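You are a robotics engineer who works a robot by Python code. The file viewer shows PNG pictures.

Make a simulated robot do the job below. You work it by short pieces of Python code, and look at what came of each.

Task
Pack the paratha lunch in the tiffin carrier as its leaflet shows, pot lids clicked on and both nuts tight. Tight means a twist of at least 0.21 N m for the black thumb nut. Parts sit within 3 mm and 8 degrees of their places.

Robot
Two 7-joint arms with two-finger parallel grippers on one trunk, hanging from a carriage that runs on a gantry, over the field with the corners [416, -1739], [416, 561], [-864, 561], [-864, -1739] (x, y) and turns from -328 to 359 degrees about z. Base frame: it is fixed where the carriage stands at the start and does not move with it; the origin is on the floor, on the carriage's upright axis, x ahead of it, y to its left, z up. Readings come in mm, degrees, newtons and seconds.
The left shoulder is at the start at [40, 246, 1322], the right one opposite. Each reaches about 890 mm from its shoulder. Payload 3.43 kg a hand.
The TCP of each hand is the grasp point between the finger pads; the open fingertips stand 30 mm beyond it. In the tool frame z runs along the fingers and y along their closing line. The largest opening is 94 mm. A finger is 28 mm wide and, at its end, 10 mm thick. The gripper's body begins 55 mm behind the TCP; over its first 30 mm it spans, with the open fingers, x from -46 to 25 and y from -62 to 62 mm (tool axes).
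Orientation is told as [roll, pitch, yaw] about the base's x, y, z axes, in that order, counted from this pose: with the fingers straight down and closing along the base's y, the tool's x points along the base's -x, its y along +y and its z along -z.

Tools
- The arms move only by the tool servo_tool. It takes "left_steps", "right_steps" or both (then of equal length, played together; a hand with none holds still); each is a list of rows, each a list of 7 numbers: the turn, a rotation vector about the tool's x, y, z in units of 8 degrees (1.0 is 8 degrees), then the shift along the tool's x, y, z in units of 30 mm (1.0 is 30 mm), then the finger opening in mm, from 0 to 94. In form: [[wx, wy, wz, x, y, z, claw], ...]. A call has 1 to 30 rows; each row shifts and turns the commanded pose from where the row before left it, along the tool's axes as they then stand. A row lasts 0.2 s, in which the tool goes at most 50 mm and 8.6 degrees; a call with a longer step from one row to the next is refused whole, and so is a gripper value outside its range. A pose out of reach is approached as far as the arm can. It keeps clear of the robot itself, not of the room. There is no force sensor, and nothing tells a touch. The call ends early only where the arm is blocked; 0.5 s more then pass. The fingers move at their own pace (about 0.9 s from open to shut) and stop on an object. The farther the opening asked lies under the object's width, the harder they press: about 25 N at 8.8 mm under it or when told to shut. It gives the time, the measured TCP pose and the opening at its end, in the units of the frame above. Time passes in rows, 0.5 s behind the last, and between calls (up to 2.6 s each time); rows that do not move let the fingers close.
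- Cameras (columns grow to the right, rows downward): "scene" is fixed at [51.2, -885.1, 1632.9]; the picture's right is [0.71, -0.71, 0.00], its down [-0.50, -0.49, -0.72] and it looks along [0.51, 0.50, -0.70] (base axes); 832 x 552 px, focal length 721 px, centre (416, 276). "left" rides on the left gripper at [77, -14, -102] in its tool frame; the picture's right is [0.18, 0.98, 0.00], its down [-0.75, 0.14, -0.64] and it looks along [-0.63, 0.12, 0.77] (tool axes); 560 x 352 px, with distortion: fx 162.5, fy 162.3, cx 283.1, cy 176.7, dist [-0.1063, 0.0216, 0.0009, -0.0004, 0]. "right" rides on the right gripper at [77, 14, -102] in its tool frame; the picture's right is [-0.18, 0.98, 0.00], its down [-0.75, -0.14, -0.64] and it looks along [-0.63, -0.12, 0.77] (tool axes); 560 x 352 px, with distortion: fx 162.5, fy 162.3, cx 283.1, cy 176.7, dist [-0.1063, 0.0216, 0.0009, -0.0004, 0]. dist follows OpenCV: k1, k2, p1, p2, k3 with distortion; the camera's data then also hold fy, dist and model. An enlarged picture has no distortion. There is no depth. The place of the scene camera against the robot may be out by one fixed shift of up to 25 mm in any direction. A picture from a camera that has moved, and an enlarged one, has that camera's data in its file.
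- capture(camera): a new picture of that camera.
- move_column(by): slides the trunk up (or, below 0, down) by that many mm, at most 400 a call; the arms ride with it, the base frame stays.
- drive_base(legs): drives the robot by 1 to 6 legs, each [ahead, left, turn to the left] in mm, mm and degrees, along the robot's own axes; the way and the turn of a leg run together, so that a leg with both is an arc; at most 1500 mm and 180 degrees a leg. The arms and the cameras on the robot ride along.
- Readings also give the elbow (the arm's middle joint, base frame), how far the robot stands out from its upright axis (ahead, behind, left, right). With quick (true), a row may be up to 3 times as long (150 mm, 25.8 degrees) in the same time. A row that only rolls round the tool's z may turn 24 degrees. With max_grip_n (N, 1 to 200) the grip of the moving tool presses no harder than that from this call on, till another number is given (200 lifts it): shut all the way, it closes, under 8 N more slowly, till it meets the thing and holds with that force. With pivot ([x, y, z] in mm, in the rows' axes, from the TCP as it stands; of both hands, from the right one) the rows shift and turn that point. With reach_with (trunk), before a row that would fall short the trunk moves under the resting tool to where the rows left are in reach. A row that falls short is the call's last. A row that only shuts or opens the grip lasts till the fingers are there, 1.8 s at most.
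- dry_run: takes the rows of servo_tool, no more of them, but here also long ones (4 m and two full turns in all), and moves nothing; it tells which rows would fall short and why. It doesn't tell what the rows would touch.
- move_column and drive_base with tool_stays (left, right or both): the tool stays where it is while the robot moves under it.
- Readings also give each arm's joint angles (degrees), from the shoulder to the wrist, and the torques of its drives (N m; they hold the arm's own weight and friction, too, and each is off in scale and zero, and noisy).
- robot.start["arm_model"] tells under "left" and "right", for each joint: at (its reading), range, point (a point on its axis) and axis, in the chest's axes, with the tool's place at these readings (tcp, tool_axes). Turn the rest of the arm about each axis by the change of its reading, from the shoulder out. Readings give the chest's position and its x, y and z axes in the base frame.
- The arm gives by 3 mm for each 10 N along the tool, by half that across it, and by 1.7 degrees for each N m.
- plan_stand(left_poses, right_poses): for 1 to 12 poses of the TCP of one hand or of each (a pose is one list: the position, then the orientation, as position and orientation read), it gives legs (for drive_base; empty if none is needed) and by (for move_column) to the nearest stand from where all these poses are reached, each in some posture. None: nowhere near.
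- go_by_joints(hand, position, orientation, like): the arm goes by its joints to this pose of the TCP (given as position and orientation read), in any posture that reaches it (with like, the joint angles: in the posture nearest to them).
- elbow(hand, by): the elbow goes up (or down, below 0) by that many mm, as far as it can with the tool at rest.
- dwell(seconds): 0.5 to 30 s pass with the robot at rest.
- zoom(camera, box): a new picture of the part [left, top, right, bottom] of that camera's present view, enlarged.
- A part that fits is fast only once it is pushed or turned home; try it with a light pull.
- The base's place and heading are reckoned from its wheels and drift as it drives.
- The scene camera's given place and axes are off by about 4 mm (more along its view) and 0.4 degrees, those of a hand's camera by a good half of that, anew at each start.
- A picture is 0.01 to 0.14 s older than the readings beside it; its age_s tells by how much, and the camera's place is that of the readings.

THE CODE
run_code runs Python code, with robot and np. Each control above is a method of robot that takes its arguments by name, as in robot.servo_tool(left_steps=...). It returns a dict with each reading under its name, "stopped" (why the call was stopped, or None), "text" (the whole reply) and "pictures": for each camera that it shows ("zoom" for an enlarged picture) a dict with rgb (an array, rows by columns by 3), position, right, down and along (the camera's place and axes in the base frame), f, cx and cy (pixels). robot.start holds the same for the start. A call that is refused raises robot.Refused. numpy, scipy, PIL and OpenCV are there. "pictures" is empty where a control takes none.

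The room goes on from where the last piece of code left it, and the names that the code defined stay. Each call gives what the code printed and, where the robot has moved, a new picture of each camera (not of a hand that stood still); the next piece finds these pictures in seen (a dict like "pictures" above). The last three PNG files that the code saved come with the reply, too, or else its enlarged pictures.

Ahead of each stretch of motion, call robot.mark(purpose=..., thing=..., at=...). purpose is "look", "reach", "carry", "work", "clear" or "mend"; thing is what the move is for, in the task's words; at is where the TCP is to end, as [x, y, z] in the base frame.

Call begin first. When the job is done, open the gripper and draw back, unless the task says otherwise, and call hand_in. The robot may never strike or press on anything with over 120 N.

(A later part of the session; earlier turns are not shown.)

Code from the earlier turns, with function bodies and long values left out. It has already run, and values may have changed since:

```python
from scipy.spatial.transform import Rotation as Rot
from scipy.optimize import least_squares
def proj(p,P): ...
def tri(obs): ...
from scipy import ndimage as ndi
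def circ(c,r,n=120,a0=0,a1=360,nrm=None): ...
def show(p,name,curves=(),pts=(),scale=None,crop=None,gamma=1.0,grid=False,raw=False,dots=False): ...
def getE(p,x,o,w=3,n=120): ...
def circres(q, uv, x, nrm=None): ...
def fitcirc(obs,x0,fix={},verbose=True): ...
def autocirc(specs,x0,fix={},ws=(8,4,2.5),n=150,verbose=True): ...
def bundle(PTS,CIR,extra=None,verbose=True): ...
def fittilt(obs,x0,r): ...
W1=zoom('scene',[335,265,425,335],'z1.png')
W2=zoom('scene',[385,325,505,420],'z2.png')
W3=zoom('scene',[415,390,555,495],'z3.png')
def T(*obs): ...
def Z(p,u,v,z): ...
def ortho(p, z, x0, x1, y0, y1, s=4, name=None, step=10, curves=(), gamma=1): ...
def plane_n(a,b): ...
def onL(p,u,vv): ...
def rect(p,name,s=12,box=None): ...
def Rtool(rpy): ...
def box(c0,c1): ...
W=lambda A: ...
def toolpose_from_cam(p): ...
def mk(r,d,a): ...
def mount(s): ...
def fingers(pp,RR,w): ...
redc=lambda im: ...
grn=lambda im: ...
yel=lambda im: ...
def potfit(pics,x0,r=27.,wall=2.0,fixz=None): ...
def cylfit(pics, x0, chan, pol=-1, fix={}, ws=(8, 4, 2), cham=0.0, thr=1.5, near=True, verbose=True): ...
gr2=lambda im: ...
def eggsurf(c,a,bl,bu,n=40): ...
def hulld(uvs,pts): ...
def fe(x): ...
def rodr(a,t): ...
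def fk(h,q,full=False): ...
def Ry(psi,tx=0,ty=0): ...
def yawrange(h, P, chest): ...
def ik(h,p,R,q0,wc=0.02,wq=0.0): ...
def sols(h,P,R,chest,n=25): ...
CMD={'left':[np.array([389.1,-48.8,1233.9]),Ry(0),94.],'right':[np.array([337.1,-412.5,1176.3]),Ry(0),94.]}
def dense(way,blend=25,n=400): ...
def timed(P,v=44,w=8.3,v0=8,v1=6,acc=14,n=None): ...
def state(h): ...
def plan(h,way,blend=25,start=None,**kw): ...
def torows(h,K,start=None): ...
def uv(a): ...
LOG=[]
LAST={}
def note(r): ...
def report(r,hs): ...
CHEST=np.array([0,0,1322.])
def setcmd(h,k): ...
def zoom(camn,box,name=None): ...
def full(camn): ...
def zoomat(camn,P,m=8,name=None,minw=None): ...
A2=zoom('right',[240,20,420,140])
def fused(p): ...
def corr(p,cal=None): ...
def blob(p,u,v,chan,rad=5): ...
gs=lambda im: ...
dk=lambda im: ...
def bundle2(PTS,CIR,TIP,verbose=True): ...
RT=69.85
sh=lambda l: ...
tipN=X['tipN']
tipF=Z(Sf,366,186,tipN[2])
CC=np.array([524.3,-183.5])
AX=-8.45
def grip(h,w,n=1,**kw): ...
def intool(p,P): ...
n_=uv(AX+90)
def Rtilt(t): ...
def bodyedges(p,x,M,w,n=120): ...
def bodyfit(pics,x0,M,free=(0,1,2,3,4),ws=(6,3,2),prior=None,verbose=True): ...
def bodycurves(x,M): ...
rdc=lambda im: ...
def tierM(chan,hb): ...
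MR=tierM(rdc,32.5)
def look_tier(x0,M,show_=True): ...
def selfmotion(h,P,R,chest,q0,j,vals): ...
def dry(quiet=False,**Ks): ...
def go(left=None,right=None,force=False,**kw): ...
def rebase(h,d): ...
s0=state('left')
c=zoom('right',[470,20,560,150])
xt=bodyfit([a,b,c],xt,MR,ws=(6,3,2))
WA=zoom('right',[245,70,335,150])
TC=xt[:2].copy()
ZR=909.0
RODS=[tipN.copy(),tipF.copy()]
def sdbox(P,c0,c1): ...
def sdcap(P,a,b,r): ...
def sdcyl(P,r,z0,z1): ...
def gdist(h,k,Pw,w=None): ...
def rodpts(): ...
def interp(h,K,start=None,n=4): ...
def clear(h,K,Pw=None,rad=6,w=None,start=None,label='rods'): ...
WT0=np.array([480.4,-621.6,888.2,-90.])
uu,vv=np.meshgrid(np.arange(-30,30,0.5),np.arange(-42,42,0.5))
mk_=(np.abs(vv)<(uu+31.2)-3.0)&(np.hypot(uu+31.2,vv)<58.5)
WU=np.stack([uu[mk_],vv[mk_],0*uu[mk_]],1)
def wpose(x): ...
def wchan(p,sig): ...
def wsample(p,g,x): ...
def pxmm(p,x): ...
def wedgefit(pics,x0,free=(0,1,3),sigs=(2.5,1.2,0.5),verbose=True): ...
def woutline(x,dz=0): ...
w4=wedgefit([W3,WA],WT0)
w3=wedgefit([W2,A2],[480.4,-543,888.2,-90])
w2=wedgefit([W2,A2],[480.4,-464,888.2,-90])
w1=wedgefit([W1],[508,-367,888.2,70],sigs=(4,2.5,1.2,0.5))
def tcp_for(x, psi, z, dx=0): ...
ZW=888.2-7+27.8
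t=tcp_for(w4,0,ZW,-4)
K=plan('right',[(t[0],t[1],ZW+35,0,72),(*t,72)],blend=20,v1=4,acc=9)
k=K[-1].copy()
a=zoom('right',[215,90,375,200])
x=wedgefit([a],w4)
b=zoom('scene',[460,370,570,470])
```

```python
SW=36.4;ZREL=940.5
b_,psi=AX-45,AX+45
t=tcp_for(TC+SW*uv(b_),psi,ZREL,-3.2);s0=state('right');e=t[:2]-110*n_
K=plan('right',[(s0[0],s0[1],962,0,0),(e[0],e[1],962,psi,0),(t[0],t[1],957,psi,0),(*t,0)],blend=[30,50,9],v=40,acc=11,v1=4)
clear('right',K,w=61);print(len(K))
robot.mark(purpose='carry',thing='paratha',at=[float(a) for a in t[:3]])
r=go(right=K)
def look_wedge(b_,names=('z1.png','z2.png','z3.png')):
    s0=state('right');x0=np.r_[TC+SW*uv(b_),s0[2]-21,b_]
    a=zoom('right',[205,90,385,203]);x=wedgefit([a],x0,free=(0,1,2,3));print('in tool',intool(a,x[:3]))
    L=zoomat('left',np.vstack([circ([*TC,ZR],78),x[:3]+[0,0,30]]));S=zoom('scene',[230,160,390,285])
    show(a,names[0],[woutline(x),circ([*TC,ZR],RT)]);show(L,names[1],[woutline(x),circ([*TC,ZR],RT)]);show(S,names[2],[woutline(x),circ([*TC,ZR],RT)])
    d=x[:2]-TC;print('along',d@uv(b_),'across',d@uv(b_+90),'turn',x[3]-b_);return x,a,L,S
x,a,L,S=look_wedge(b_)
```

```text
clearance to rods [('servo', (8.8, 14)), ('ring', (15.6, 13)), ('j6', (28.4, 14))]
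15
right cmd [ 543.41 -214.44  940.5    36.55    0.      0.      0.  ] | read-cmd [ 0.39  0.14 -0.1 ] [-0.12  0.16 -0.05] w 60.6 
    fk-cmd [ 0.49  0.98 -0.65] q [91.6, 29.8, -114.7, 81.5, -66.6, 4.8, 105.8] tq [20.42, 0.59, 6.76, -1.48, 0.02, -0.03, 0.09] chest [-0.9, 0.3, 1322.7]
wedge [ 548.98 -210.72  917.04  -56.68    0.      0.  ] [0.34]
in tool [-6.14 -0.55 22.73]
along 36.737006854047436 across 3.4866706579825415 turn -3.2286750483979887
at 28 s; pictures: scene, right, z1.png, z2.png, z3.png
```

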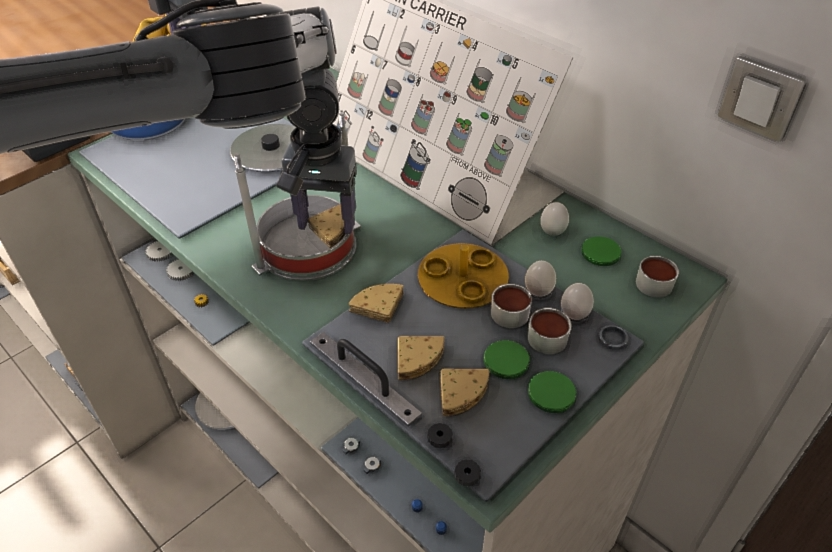

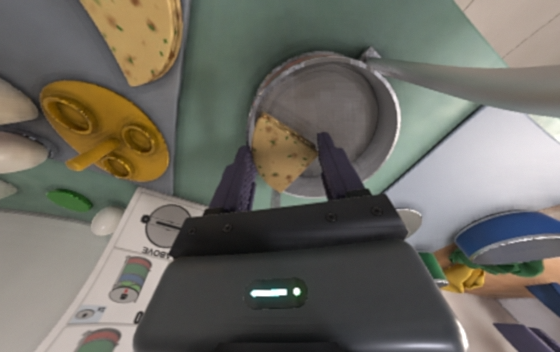

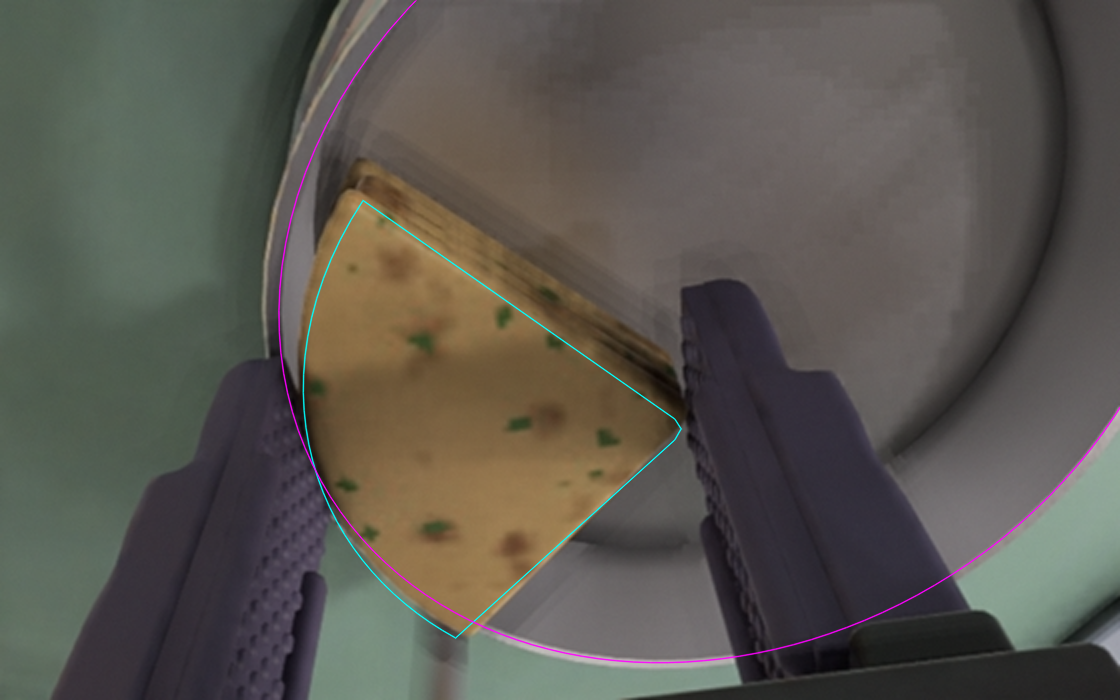

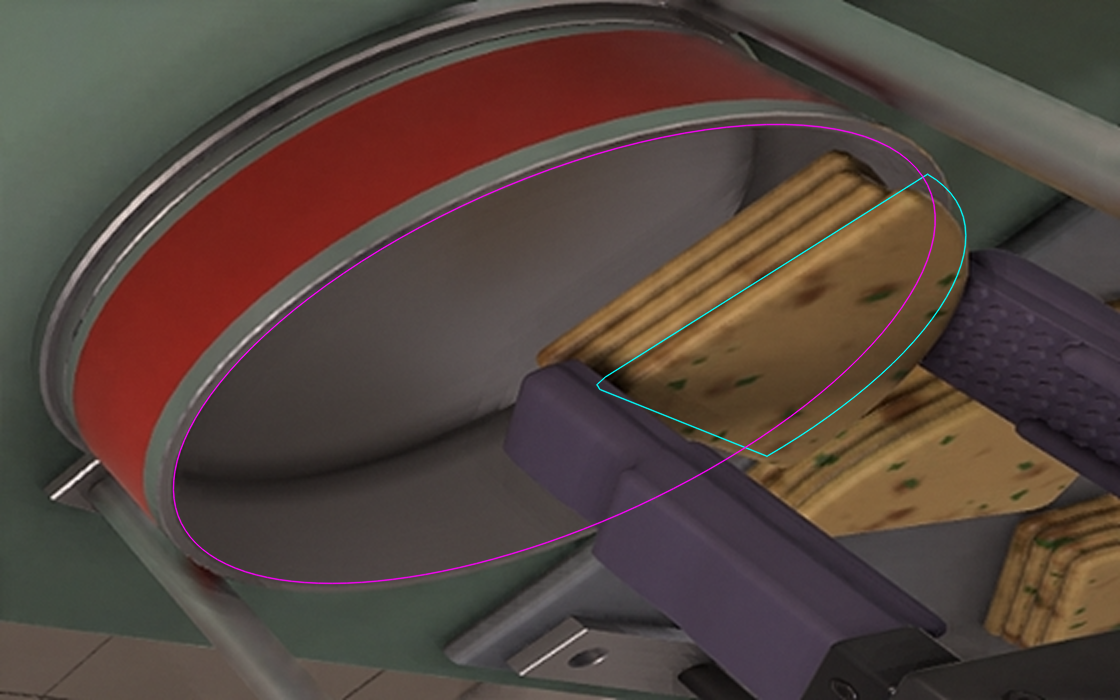

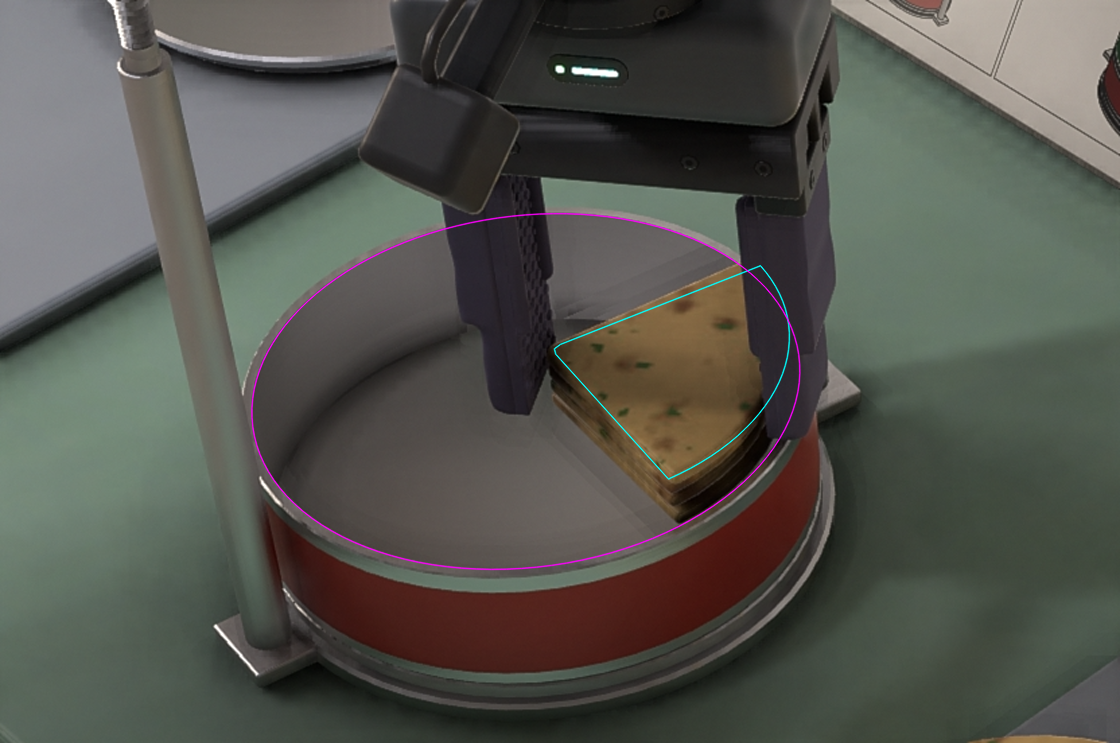

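```python
def wchan(p,sig):
    im=np.asarray(p['rgb']).astype(float);return ndi.gaussian_filter(3*np.log((im[...,1]+5)/(im[...,0]+5)),sig)
x0=np.r_[TC+SW*uv(b_),919.5,b_]
x=wedgefit([a],x0,free=(0,1,2,3),sigs=(1.5,0.8,0.4));print(intool(a,x[:3]))
x=wedgefit([a,S,L],x,free=(0,1,2,3,4,5),sigs=(0.8,0.4));d=x[:2]-TC;print('along',d@uv(b_),'across',d@uv(b_+90),'turn',x[3]-b_)
show(a,'z1.png',[woutline(x)]);show(L,'z2.png',[woutline(x)])
```

```text
wedge [ 546.18 -212.27  919.94  -53.47    0.      0.  ] [0.98]
[-2.97 -0.13 19.84]
wedge [ 546.1  -212.48  920.61  -53.49    0.      0.03] [0.96, 0.75, 0.93]
along 36.427366426078706 across 0.12820929013272364 turn -0.039383735737835934
at 28 s; pictures: z1.png, z2.png
```

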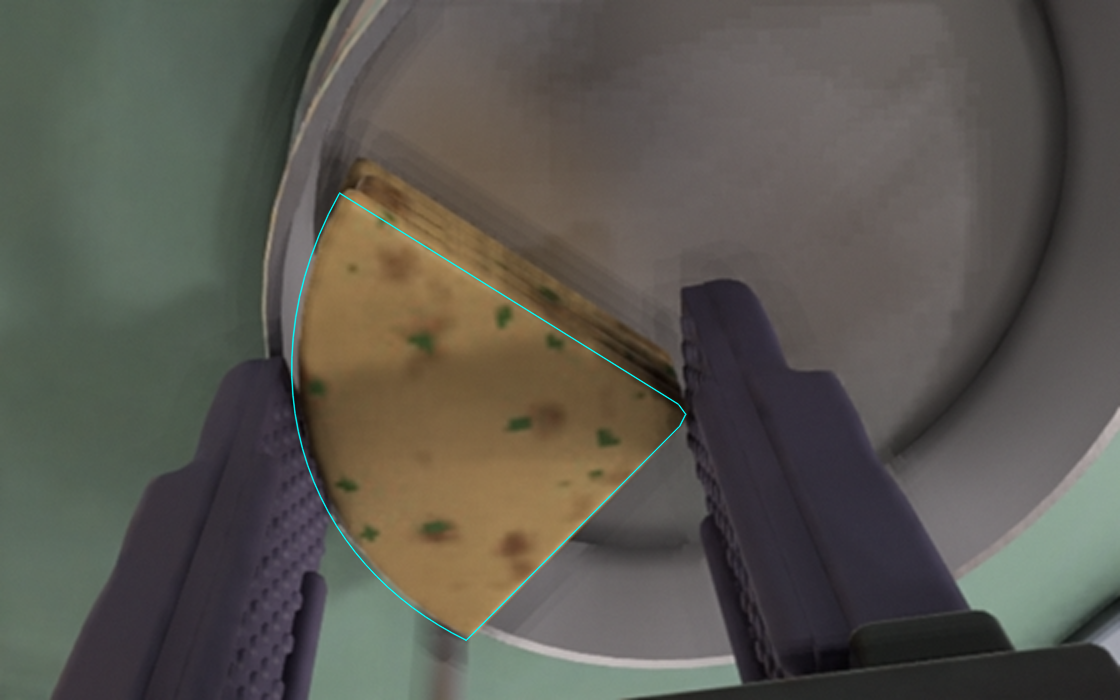

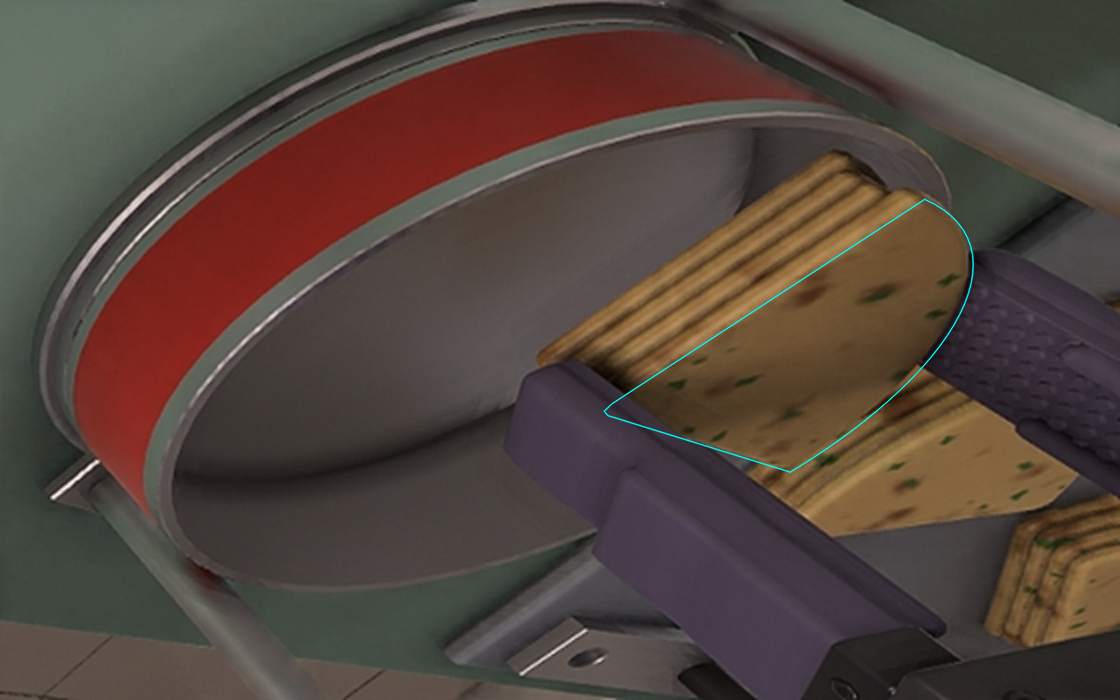

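```python
def look_rest(b_,names=('z1.png','z2.png'),box=[205,60,400,200]):
    x0=np.r_[TC+SW*uv(b_),888.3,b_]
    a=zoom('right',box);S=zoom('scene',[240,180,375,285])
    x=wedgefit([a],x0,free=(0,1,3),sigs=(3,1.5,0.8));x=wedgefit([a],x,free=(0,1,2,3),sigs=(0.8,0.4))
    show(a,names[0],[woutline(x),circ([*TC,ZR],RT)]);show(S,names[1],[woutline(x),circ([*TC,ZR],RT)])
    d=x[:2]-TC;print('along',d@uv(b_),'across',d@uv(b_+90),'turn',x[3]-b_);return x
s0=state('right');k=s0.copy();k[2]=939;k2=k.copy();k2[6]=68
robot.mark(purpose='carry',thing='paratha',at=[float(a) for a in k[:3]])
r=go(right=np.array([k,k,k2]))
xw1=look_rest(b_)
```

```text
right cmd [ 543.41 -214.44  939.     36.55    0.      0.     68.  ] | read-cmd [0.19 0.94 0.3 ] [-0.12  0.16 -0.05] w 68.0 
    fk-cmd [-0.18  0.98 -0.03] q [91.5, 29.8, -114.7, 81.5, -66.6, 4.8, 105.8] tq [20.35, 1.05, 7.01, -1.2, -0.19, 0.07, 0.03] chest [-0.8, 0.3, 1322.7]
wedge [ 546.41 -212.04  888.3   -53.57    0.      0.  ] [0.97]
wedge [ 545.99 -212.27  889.27  -53.57    0.      0.  ] [0.97]
along 36.19437659127321 across 0.1574407747222307 turn -0.12150973443706192
at 29 s; pictures: scene, right, z1.png, z2.png
```

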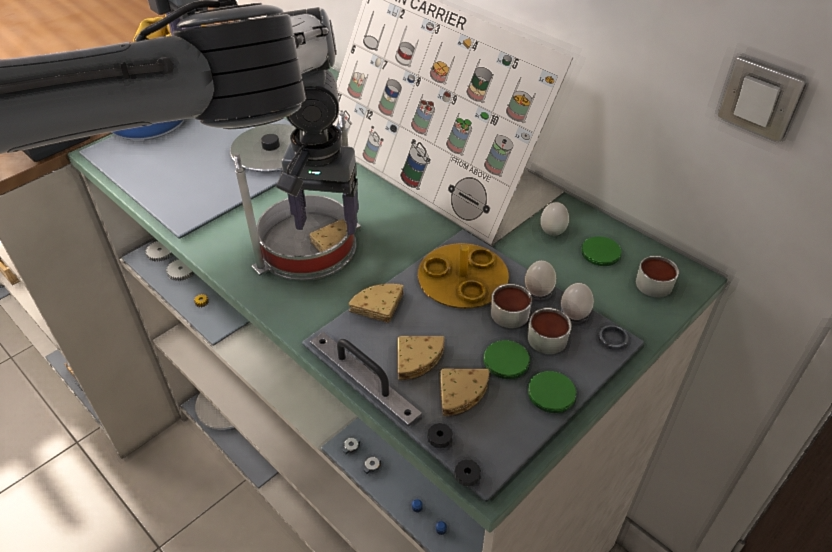

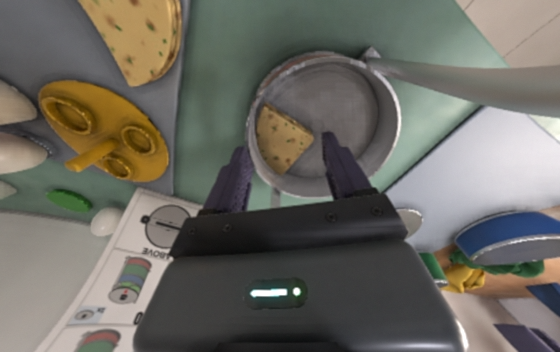

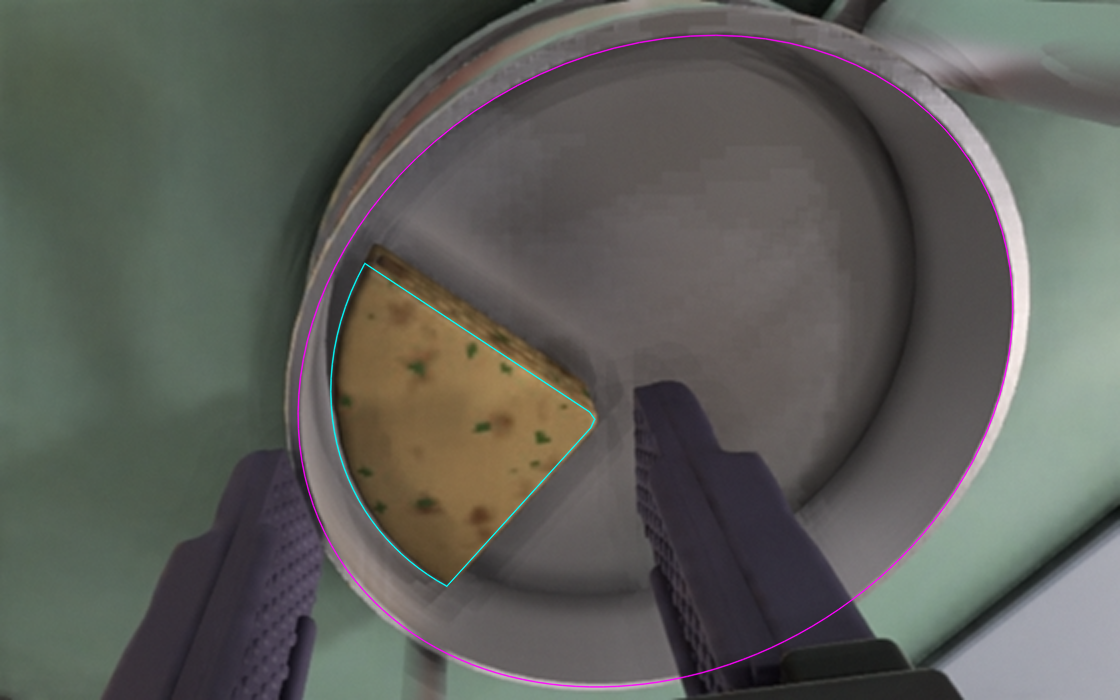

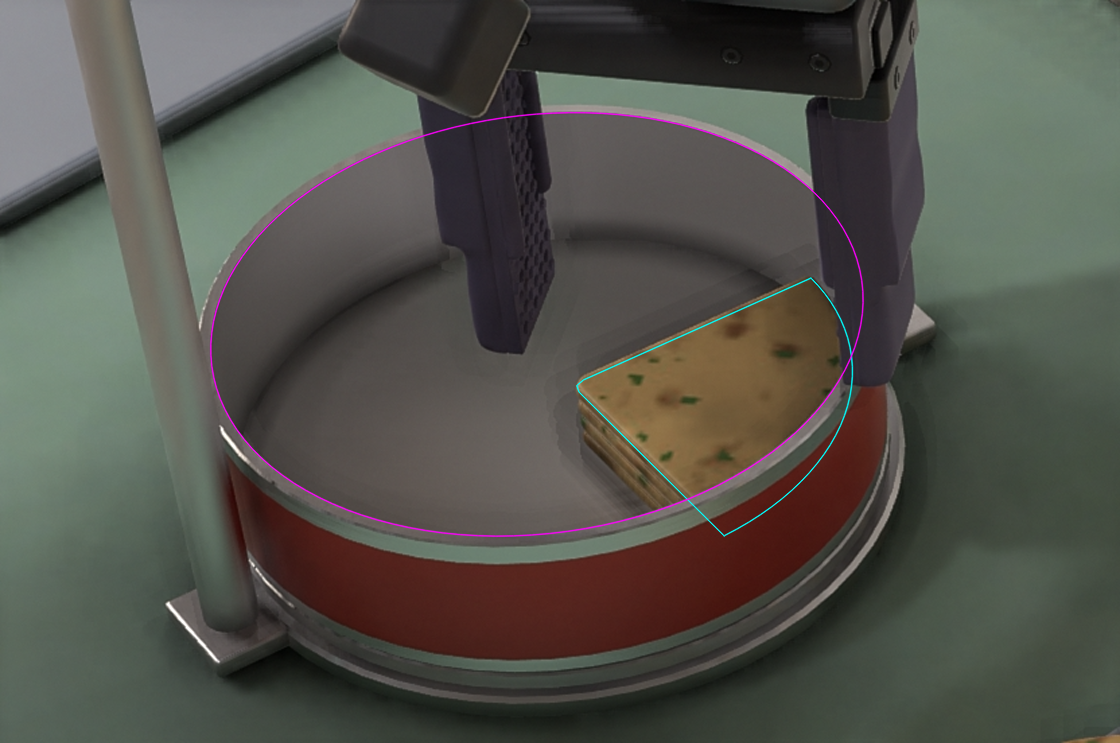

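```python
def minclear(h,K,start,w=61,Pw=None,rad=6):
    Pw=rodpts()[::2] if Pw is None else Pw
    return min(min(d.min() for d in gdist(h,k,Pw,w).values()) for k in interp(h,K,start,2))-rad
def AN(a,n): return TC+a*uv(AX)+n*uv(AX+90)
for b,psi,dxs in((AX+45,AX+135,(-3,0,3)),(AX+135,AX+225,(-4,))):
    for dx in dxs:
        t=tcp_for(TC+SW*uv(b),psi,939.5,dx);print(round(b),dx,'end');clear('right',np.array([np.r_[t,0,0,68]]),start=np.r_[t,0,0,68]+[0,0,20,0,0,0,0])
        best=[]
        for a0 in(-30,-15,0,15,30):
            for a1 in(-15,0,15):
                st=np.r_[AN(a0,-130),960,psi,0,0,0]
                K=plan('right',[(*AN(a1,-15),958,psi,0),(t[0],t[1],956,psi,0),(*t,0)],start=st,blend=[25,8],v=30,acc=10)
                best.append((round(minclear('right',K,st),1),a0,a1))
        print(sorted(best)[::-1][:4])
```

```text
37 -3 end
clearance to rods [('ring', (10.2, 0)), ('boom', (14.9, 0)), ('cam', (16.9, 0))]
[(np.float64(10.2), 30, 0), (np.float64(10.2), 30, -15), (np.float64(10.2), 15, 0), (np.float64(10.2), 15, -15)]
37 0 end
clearance to rods [('ring', (13.0, 0)), ('cam', (15.0, 0)), ('boom', (15.5, 0))]
[(np.float64(13.0), 30, 0), (np.float64(13.0), 30, -15), (np.float64(13.0), 15, 0), (np.float64(13.0), 15, -15)]
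37 3 end
clearance to rods [('cam', (13.2, 0)), ('ring', (15.9, 0)), ('boom', (16.0, 0))]
[(np.float64(13.3), 30, 0), (np.float64(13.3), 15, 0), (np.float64(13.3), 15, -15), (np.float64(13.3), 0, 0)]
127 -4 end
clearance to rods [('servo', (10.8, 0)), ('ring', (17.5, 0)), ('j6', (29.1, 0))]
[(np.float64(-2.0), -30, -15), (np.float64(-6.2), -15, -15), (np.float64(-11.0), 0, -15), (np.float64(-11.8), -30, 0)]
at 29 s; pictures: none, as the robot has not moved
```

```python
def pick_wedge(wx,psi,dx,via,blend):
    t=tcp_for(wx,psi,ZW,dx)
    robot.mark(purpose='reach',thing='paratha',at=[float(a) for a in t[:3]])
    K=plan('right',via+[(t[0],t[1],ZW+45,psi,72),(*t,72)],blend=blend+[25],v=44,acc=11,v1=4);k=K[-1].copy();k[6]=0
    assert clear('right',K)>5
    r=go(right=np.vstack([K,k]),max_grip_n=10)
    a=zoom('right',[215,90,375,200]);x=wedgefit([a],wx,sigs=(1.5,0.8,0.4));it=intool(a,x[:3]);print('in tool',it,'turn',x[3]-wx[3]);return it
def carry_wedge(b_,psi,dx,via,blend):
    t=tcp_for(TC+SW*uv(b_),psi,939.5,dx);s0=state('right')
    K=plan('right',[(s0[0],s0[1],962,s0[3],0)]+via+[(t[0],t[1],956,psi,0),(*t,0)],blend=[28]+blend+[8],v=38,acc=10,v1=4)
    assert clear('right',K,w=61)>5
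    robot.mark(purpose='carry',thing='paratha',at=[float(a) for a in t[:3]])
    r=go(right=K)
    return look_wedge(b_)
def look_wedge(b_,names=('z1.png','z2.png')):
    s0=state('right');x0=np.r_[TC+SW*uv(b_),s0[2]-20.3,b_]
    a=zoom('right',[205,50,420,203]);x=wedgefit([a],x0,free=(0,1,2,3),sigs=(1.5,0.8,0.4));print('in tool',intool(a,x[:3]))
    L=zoomat('left',np.vstack([circ([*TC,ZR],78),x[:3]+[0,0,30]]))
    xl=wedgefit([L],x,sigs=(0.8,0.4))
    show(a,names[0],[woutline(x),circ([*TC,ZR],RT)]);show(L,names[1],[woutline(x),circ([*TC,ZR],RT)])
    d=x[:2]-TC;print('along',d@uv(b_),'across',d@uv(b_+90),'turn',x[3]-b_);return x
s0=state('right');e=s0[:2]-100*n_
it=pick_wedge(w3,0,0,[(s0[0],s0[1],955,s0[3],70),(e[0],e[1],962,s0[3],72)],[8,40])
b_=AX+45
x=carry_wedge(b_,AX+135,it[0],[(*AN(10,-135),962,AX+135,0),(*AN(0,-15),958,AX+135,0)],[50,25])
```

```text
clearance to rods [('servo', (9.0, 0)), ('ring', (15.7, 0)), ('j6', (29.7, 0))]
right cmd [ 480.53 -542.79  909.      0.      0.      0.      0.  ] | read-cmd [-1.53  0.99 -0.2 ] [ 0.  -0.1  0.2] w 60.1 
    fk-cmd [-1.65  0.42  2.47] q [91.2, 62.0, -121.5, 72.5, -60.8, 9.3, 102.6] tq [14.99, -0.56, 6.0, -1.97, -0.12, 0.04, -0.03] chest [0.4, -0.4, 1321.3]
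wedge [ 480.76 -542.26  888.2   -90.02    0.      0.  ] [0.98]
in tool [-1.19 -0.12 21.22] turn 0.01474228195455396
clearance to rods [('ring', (11.9, 22)), ('boom', (15.3, 23)), ('cam', (15.7, 23))]
right cmd [ 554.25 -162.57  939.5   126.55    0.      0.      0.  ] | read-cmd [-1.35 -0.23  0.1 ] [ 0.28 -0.04 -0.15] w 60.1 
    fk-cmd [-0.39  0.61  1.88] q [94.0, 21.3, -119.4, 78.2, -63.0, 9.2, 21.6] tq [20.62, -0.22, 6.97, -2.92, 0.04, 0.02, 0.03] chest [-0.6, 0.1, 1320.5]
wedge [ 553.05 -161.11  918.47   36.32    0.      0.  ] [0.9]
in tool [-1.34 -0.06 21.6 ]
wedge [ 551.8  -161.99  918.47   35.78    0.      0.  ] [0.44]
along 36.30058885596267 across 0.6957511057947067 turn -0.22959619188256397
at 38 s; pictures: scene, right, z1.png, z2.png
```

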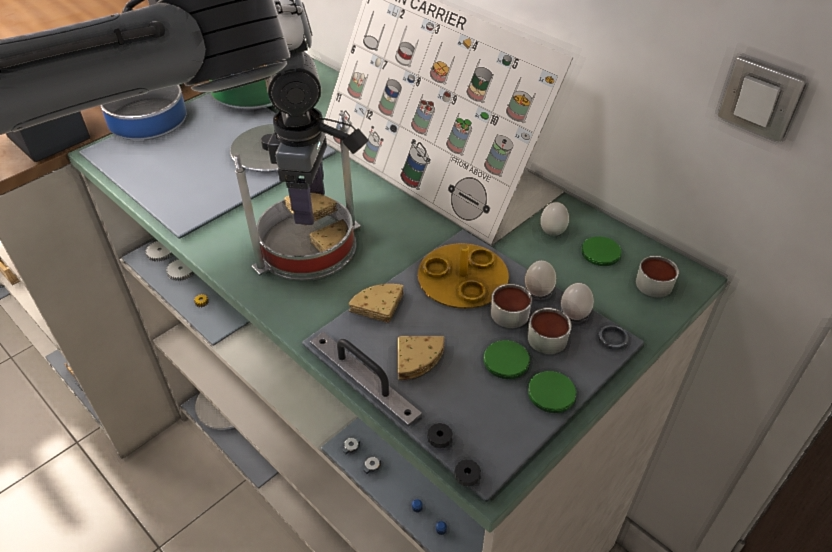

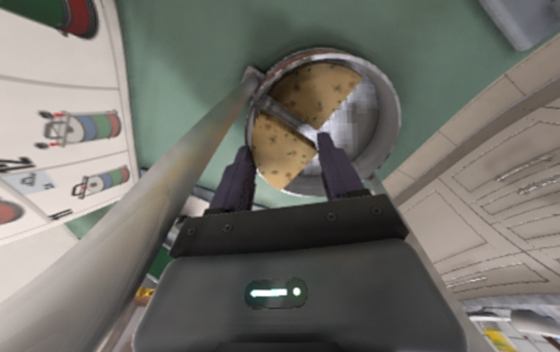

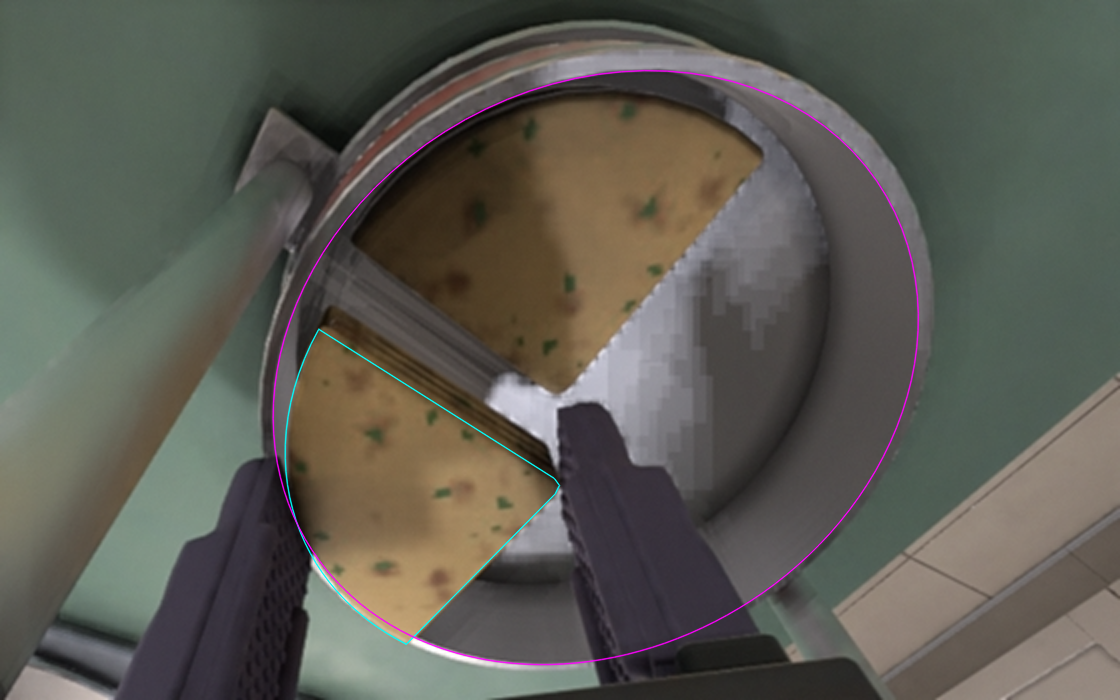

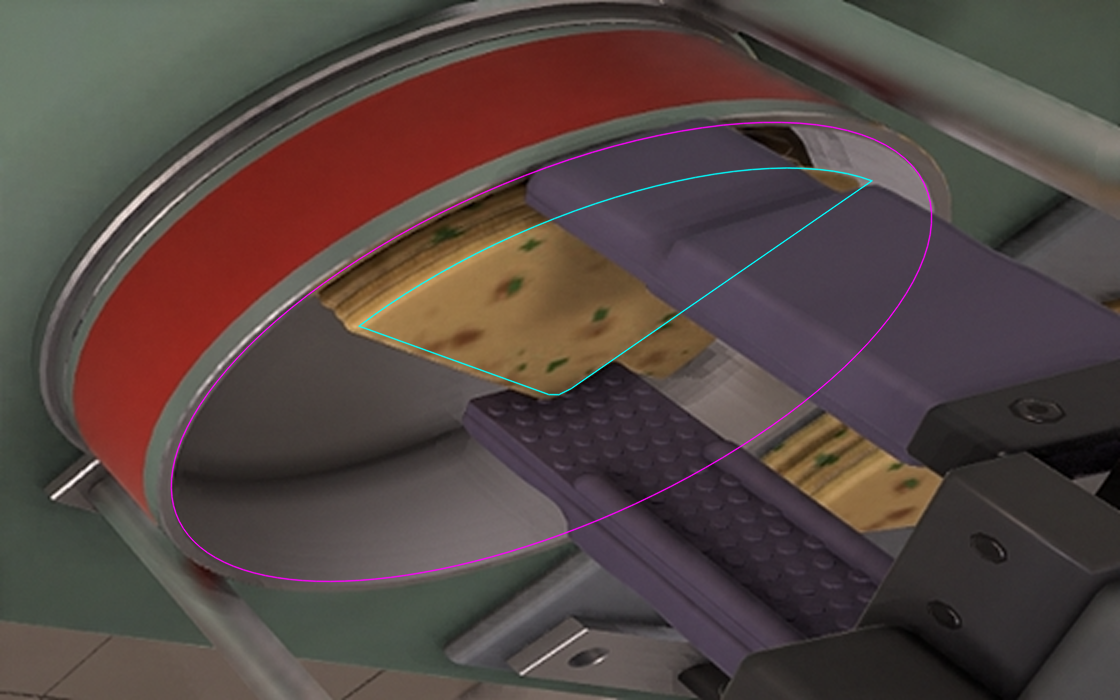

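```python
CHB=np.array([0.7,-0.4,-0.7])
def note(r):
    global CHEST
    LAST.update({k:v for k,v in r.items() if k not in('pictures','text')})
    CHEST=np.array(LAST['chest position'])+CHB
    LOG.append((dict(LAST,CHEST=CHEST.copy()),{h:state(h).copy() for h in CMD}))
_fused=fused
def fused(p):
    if 'T' not in p and 'cmd' in p and 'CHEST' in LOG[p['k']-1][0]: p['chest']=LOG[p['k']-1][0]['CHEST']
    return _fused(p)
r=grip('right',68)
xw2=look_rest(b_)
t=tcp_for(TC+SW*uv(AX+135),AX+225,939.5,-4);best=[]
for p0_ in(225,240,255):
    for a0 in(-20,0,20):
        for a1,n1,p1_ in((-10,-10,0),(-15,0,-8),(-15,10,-15),(-5,10,-15),(-20,-20,0),(-10,0,-22)):
            st=np.r_[AN(a0,-150),960,p0_,0,0,0]
            K=plan('right',[(*AN(a1,n1),958,max(p0_+p1_,AX+225),0),(t[0],t[1],956,AX+225,0),(*t,0)],start=st,blend=[20,8],v=30,acc=10)
            best.append((round(float(minclear('right',K,st)),1),p0_,a0,a1,n1,p1_))
print(sorted(best)[::-1][:8])
```

```text
right cmd [ 554.25 -162.57  939.5   126.55    0.      0.     68.  ] | read-cmd [-1.05  0.07 -0.1 ] [ 0.28 -0.04 -0.15] w 68.0 
    fk-cmd [ 0.4   0.04 -0.21] q [94.0, 21.3, -119.4, 78.1, -63.0, 9.2, 21.6] tq [21.06, 0.35, 6.58, -1.92, -0.08, 0.01, -0.02] chest [-0.5, 0.2, 1320.5]
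wedge [ 553.35 -160.5   888.3    36.25    0.      0.  ] [0.95]
wedge [ 553.56 -161.11  889.67   36.37    0.      0.  ] [0.95]
along 36.709054295422064 across 0.39288232589570166 turn -0.1765638564360117
[(10.5, 255, 0, -5, 10, -15), (10.5, 255, -20, -5, 10, -15), (9.6, 255, 0, -10, 0, -22), (9.5, 255, -20, -10, 0, -22), (8.4, 255, 20, -15, 10, -15), (8.4, 240, 0, -10, -10, 0), (8.4, 240, -20, -10, -10, 0), (7.9, 240, -20, -15, 0, -8)]
at 39 s; pictures: scene, right, z1.png, z2.png
```

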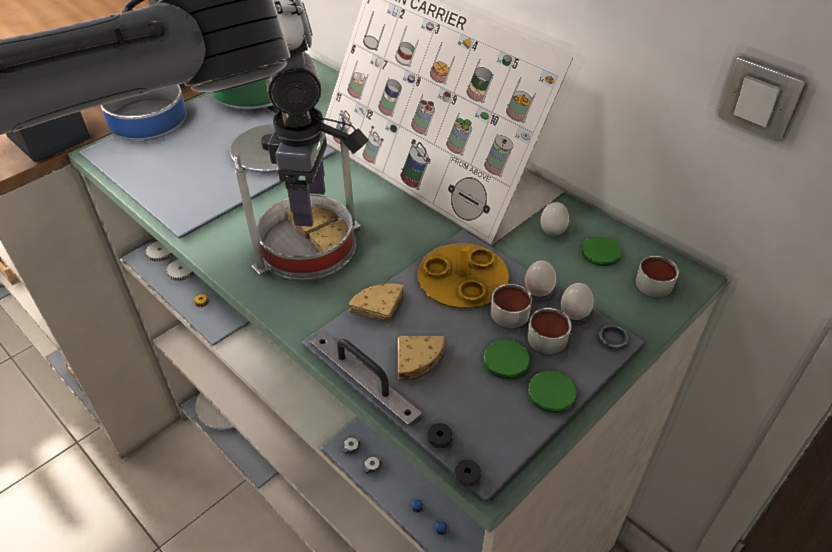

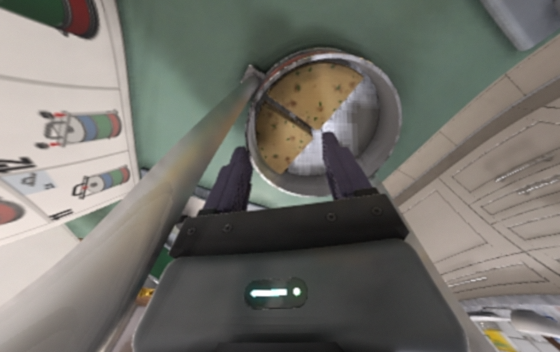

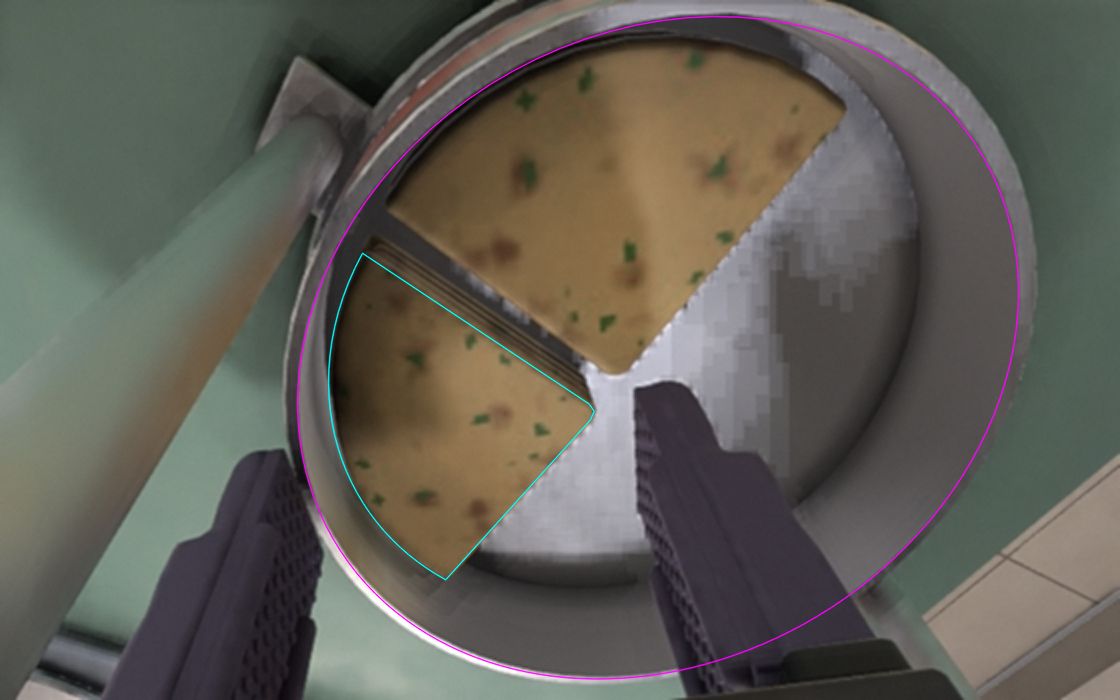

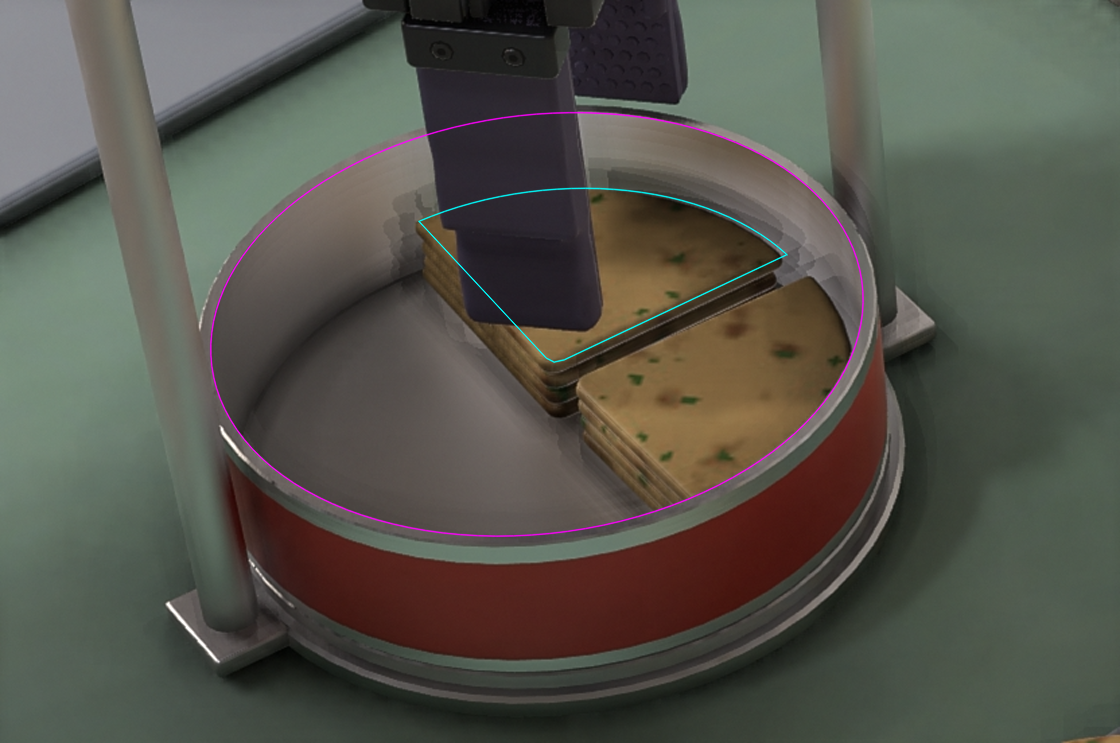

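```python
s0=state('right')
it=pick_wedge(w1,160,-4,[(s0[0],s0[1],953,s0[3],70),(*AN(0,-15),957,s0[3],72),(*AN(8,-110),960,s0[3]+8,72)],[6,25,30])
b_=AX+135
x=carry_wedge(b_,AX+225,it[0],[(*AN(-3,-135),962,252,0),(*AN(-5,10),958,240,0)],[35,20])
```

```text
clearance to rods [('ring', (12.0, 0)), ('boom', (15.5, 0)), ('cam', (16.0, 0))]
right cmd [ 513.32 -367.47  909.    160.      0.      0.      0.  ] | read-cmd [ 1.68 -0.43  0.5 ] [0.07 0.19 0.1 ] w 60.5 
    fk-cmd [ 0.66 -1.5  -0.49] q [95.1, 46.4, -126.5, 84.5, -57.7, 6.6, -31.2] tq [19.0, -0.7, 6.79, -1.66, -0.15, 0.03, 0.04] chest [-0.5, 0.2, 1320.2]
wedge [ 509.93 -366.42  888.2    69.84    0.      0.  ] [0.91]
in tool [-4.16 -0.1  20.66] turn -0.19446977000380627
clearance to rods [('servo', (10.6, 20)), ('body', (14.8, 17)), ('cam', (17.1, 14))]
right cmd [ 505.97 -151.57  939.5   216.55    0.      0.      0.  ] | read-cmd [ 0.03  0.27 -0.1 ] [-0.12  0.16  0.25] w 60.5 
    fk-cmd [-0.47 -1.53 -0.38] q [92.3, 25.5, -115.2, 89.6, -65.9, 2.2, -62.6] tq [20.14, 0.15, 6.89, -0.93, -0.01, -0.03, 0.02] chest [-1.0, -1.0, 1323.2]
wedge [ 502.46 -154.27  918.31  126.73    0.      0.  ] [0.97]
in tool [-4.14 -0.18 20.84]
wedge [ 500.47 -156.    918.31  126.71    0.      0.  ] [0.55]
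along 36.32255459488943 across 0.27070351599317527 turn 0.17545278714685253
at 47 s; pictures: scene, right, z1.png, z2.png
```

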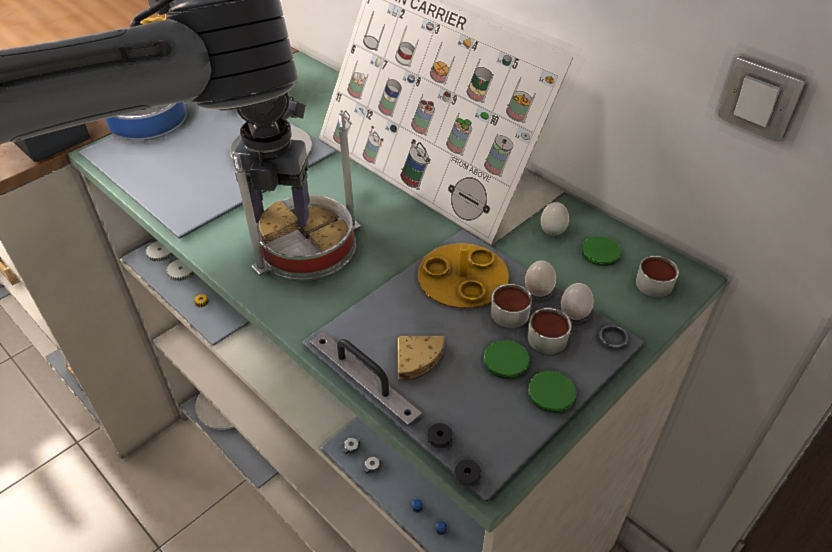

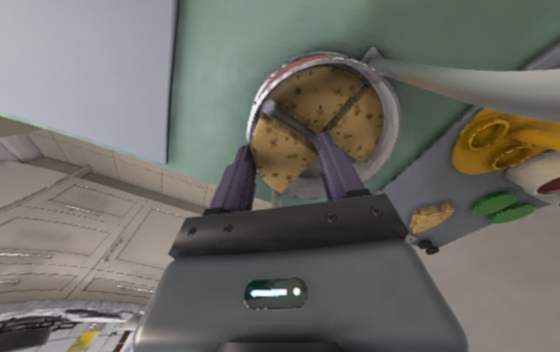

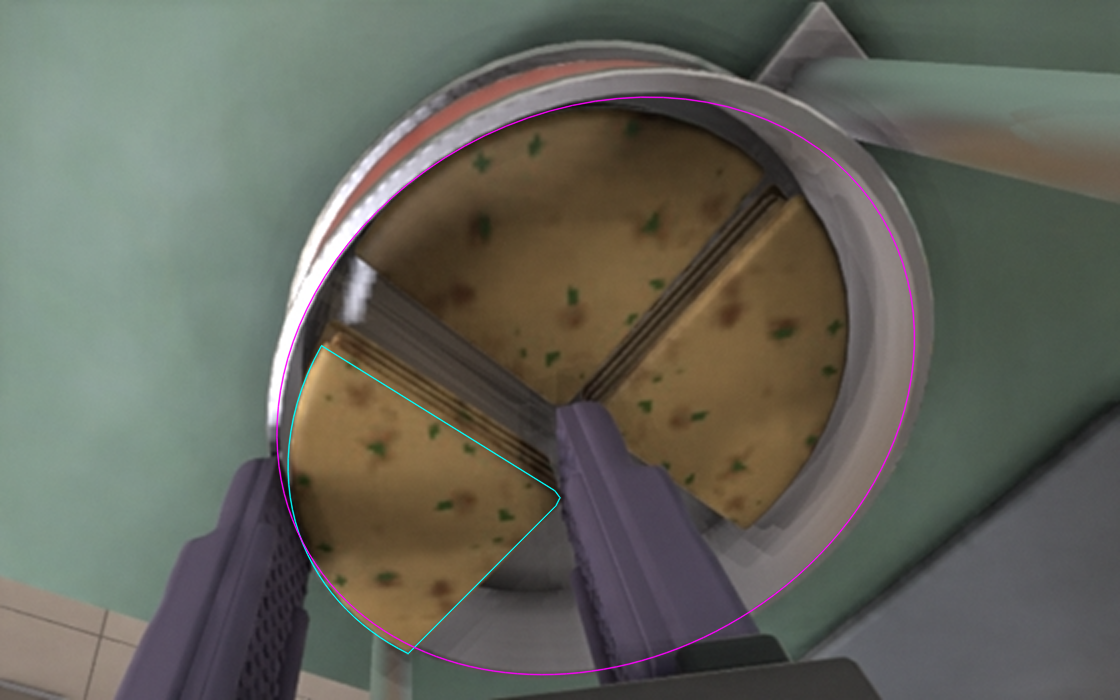

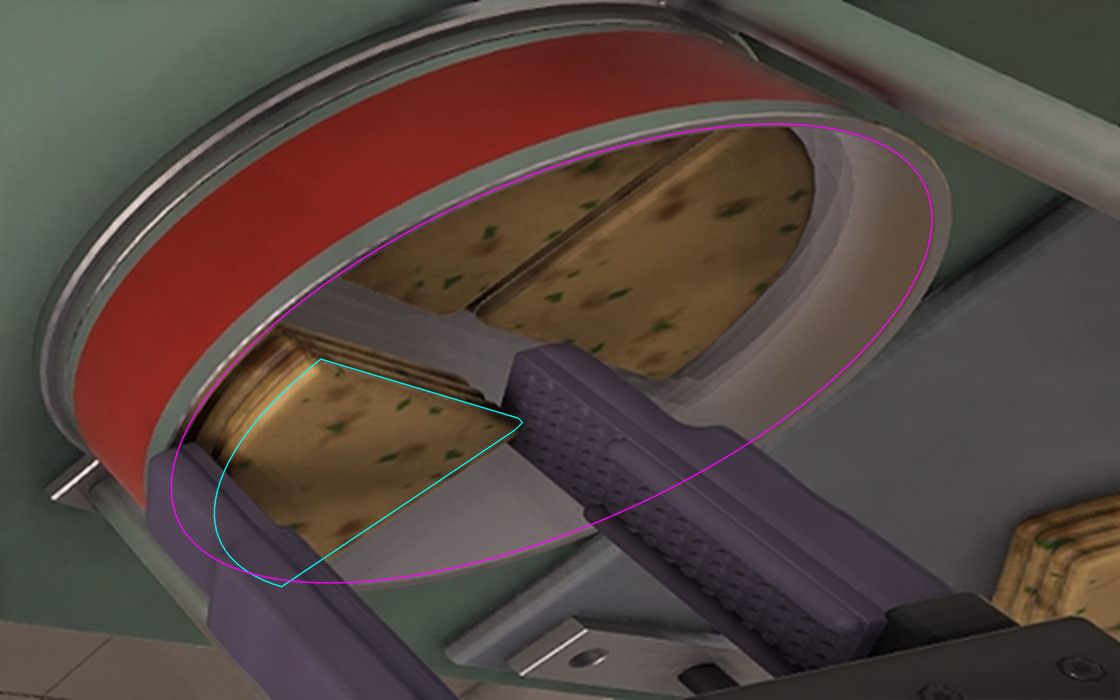

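```python
r=grip('right',68)
xw3=look_rest(b_,names=('w3a.png','w3b.png'))
assert abs(xw3[2]-889)<3
s0=state('right')
it=pick_wedge(w2,180,-4,[(s0[0],s0[1],953,s0[3],70),(*AN(-5,10),957,240,72),(*AN(-3,-120),960,246,72),(485,-420,962,200,72)],[6,20,30,30])
b_=AX+225
x=carry_wedge(b_,AX+135,it[0],[(*AN(-24,-125),962,AX+135,0)],[50])
```

```text
right cmd [ 505.97 -151.57  939.5   216.55    0.      0.     68.  ] | read-cmd [ 0.03  0.17 -0.1 ] [-0.12  0.16  0.25] w 67.8 
    fk-cmd [-1.64 -1.2  -1.24] q [92.2, 25.5, -115.2, 89.7, -65.9, 2.2, -62.7] tq [19.74, 0.42, 7.16, -1.21, -0.11, 0.12, 0.03] chest [-0.9, -1.0, 1323.2]
wedge [ 501.7  -154.52  888.3   126.83    0.      0.  ] [0.95]
wedge [ 502.25 -154.19  889.51  126.78    0.      0.  ] [0.95]
along 36.509589086390996 across 0.3927432973858915 turn 0.2346030971088311
clearance to rods [('servo', (10.6, 1)), ('cam', (12.3, 6)), ('slide', (13.8, 4))]
right cmd [ 484.59 -463.95  909.    180.      0.      0.      0.  ] | read-cmd [ 0.21  0.05 -0.8 ] [-0.1 -0.1  0.2] w 60.1 
    fk-cmd [ 1.86 -1.11 -0.19] q [93.1, 58.4, -122.9, 82.4, -60.1, 5.4, -65.2] tq [16.02, -0.88, 6.63, -1.51, -0.08, 0.01, -0.04] chest [0.6, -0.2, 1320.8]
wedge [ 481.49 -465.28  888.2   -90.11    0.      0.  ] [0.97]
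in tool [-3.91  0.84 20.51] turn -0.14554851144598047
clearance to rods [('servo', (10.1, 12)), ('ring', (17.1, 12)), ('j6', (28.8, 12))]
right cmd [ 497.39 -208.11  939.5   126.55    0.      0.      0.  ] | read-cmd [-0.39  0.71  0.2 ] [ 0.26 -0.18  0.45] w 60.1 
    fk-cmd [ 0.38 -1.22 -1.95] q [89.8, 35.5, -110.5, 93.7, -69.2, -1.5, 21.1] tq [19.18, 0.45, 7.35, -0.94, -0.09, -0.05, -0.07] chest [0.4, -1.1, 1318.6]
wedge [ 493.96 -204.93  917.    216.65    0.      0.  ] [0.93]
in tool [-4.51  0.83 21.66]
wedge [ 492.37 -207.07  917.    216.85    0.      0.  ] [0.4]
along 37.25996284769125 across -0.6877026574408247 turn 0.1018232386258262
at 57 s; pictures: scene, right, w3b.png, z1.png, z2.png
```

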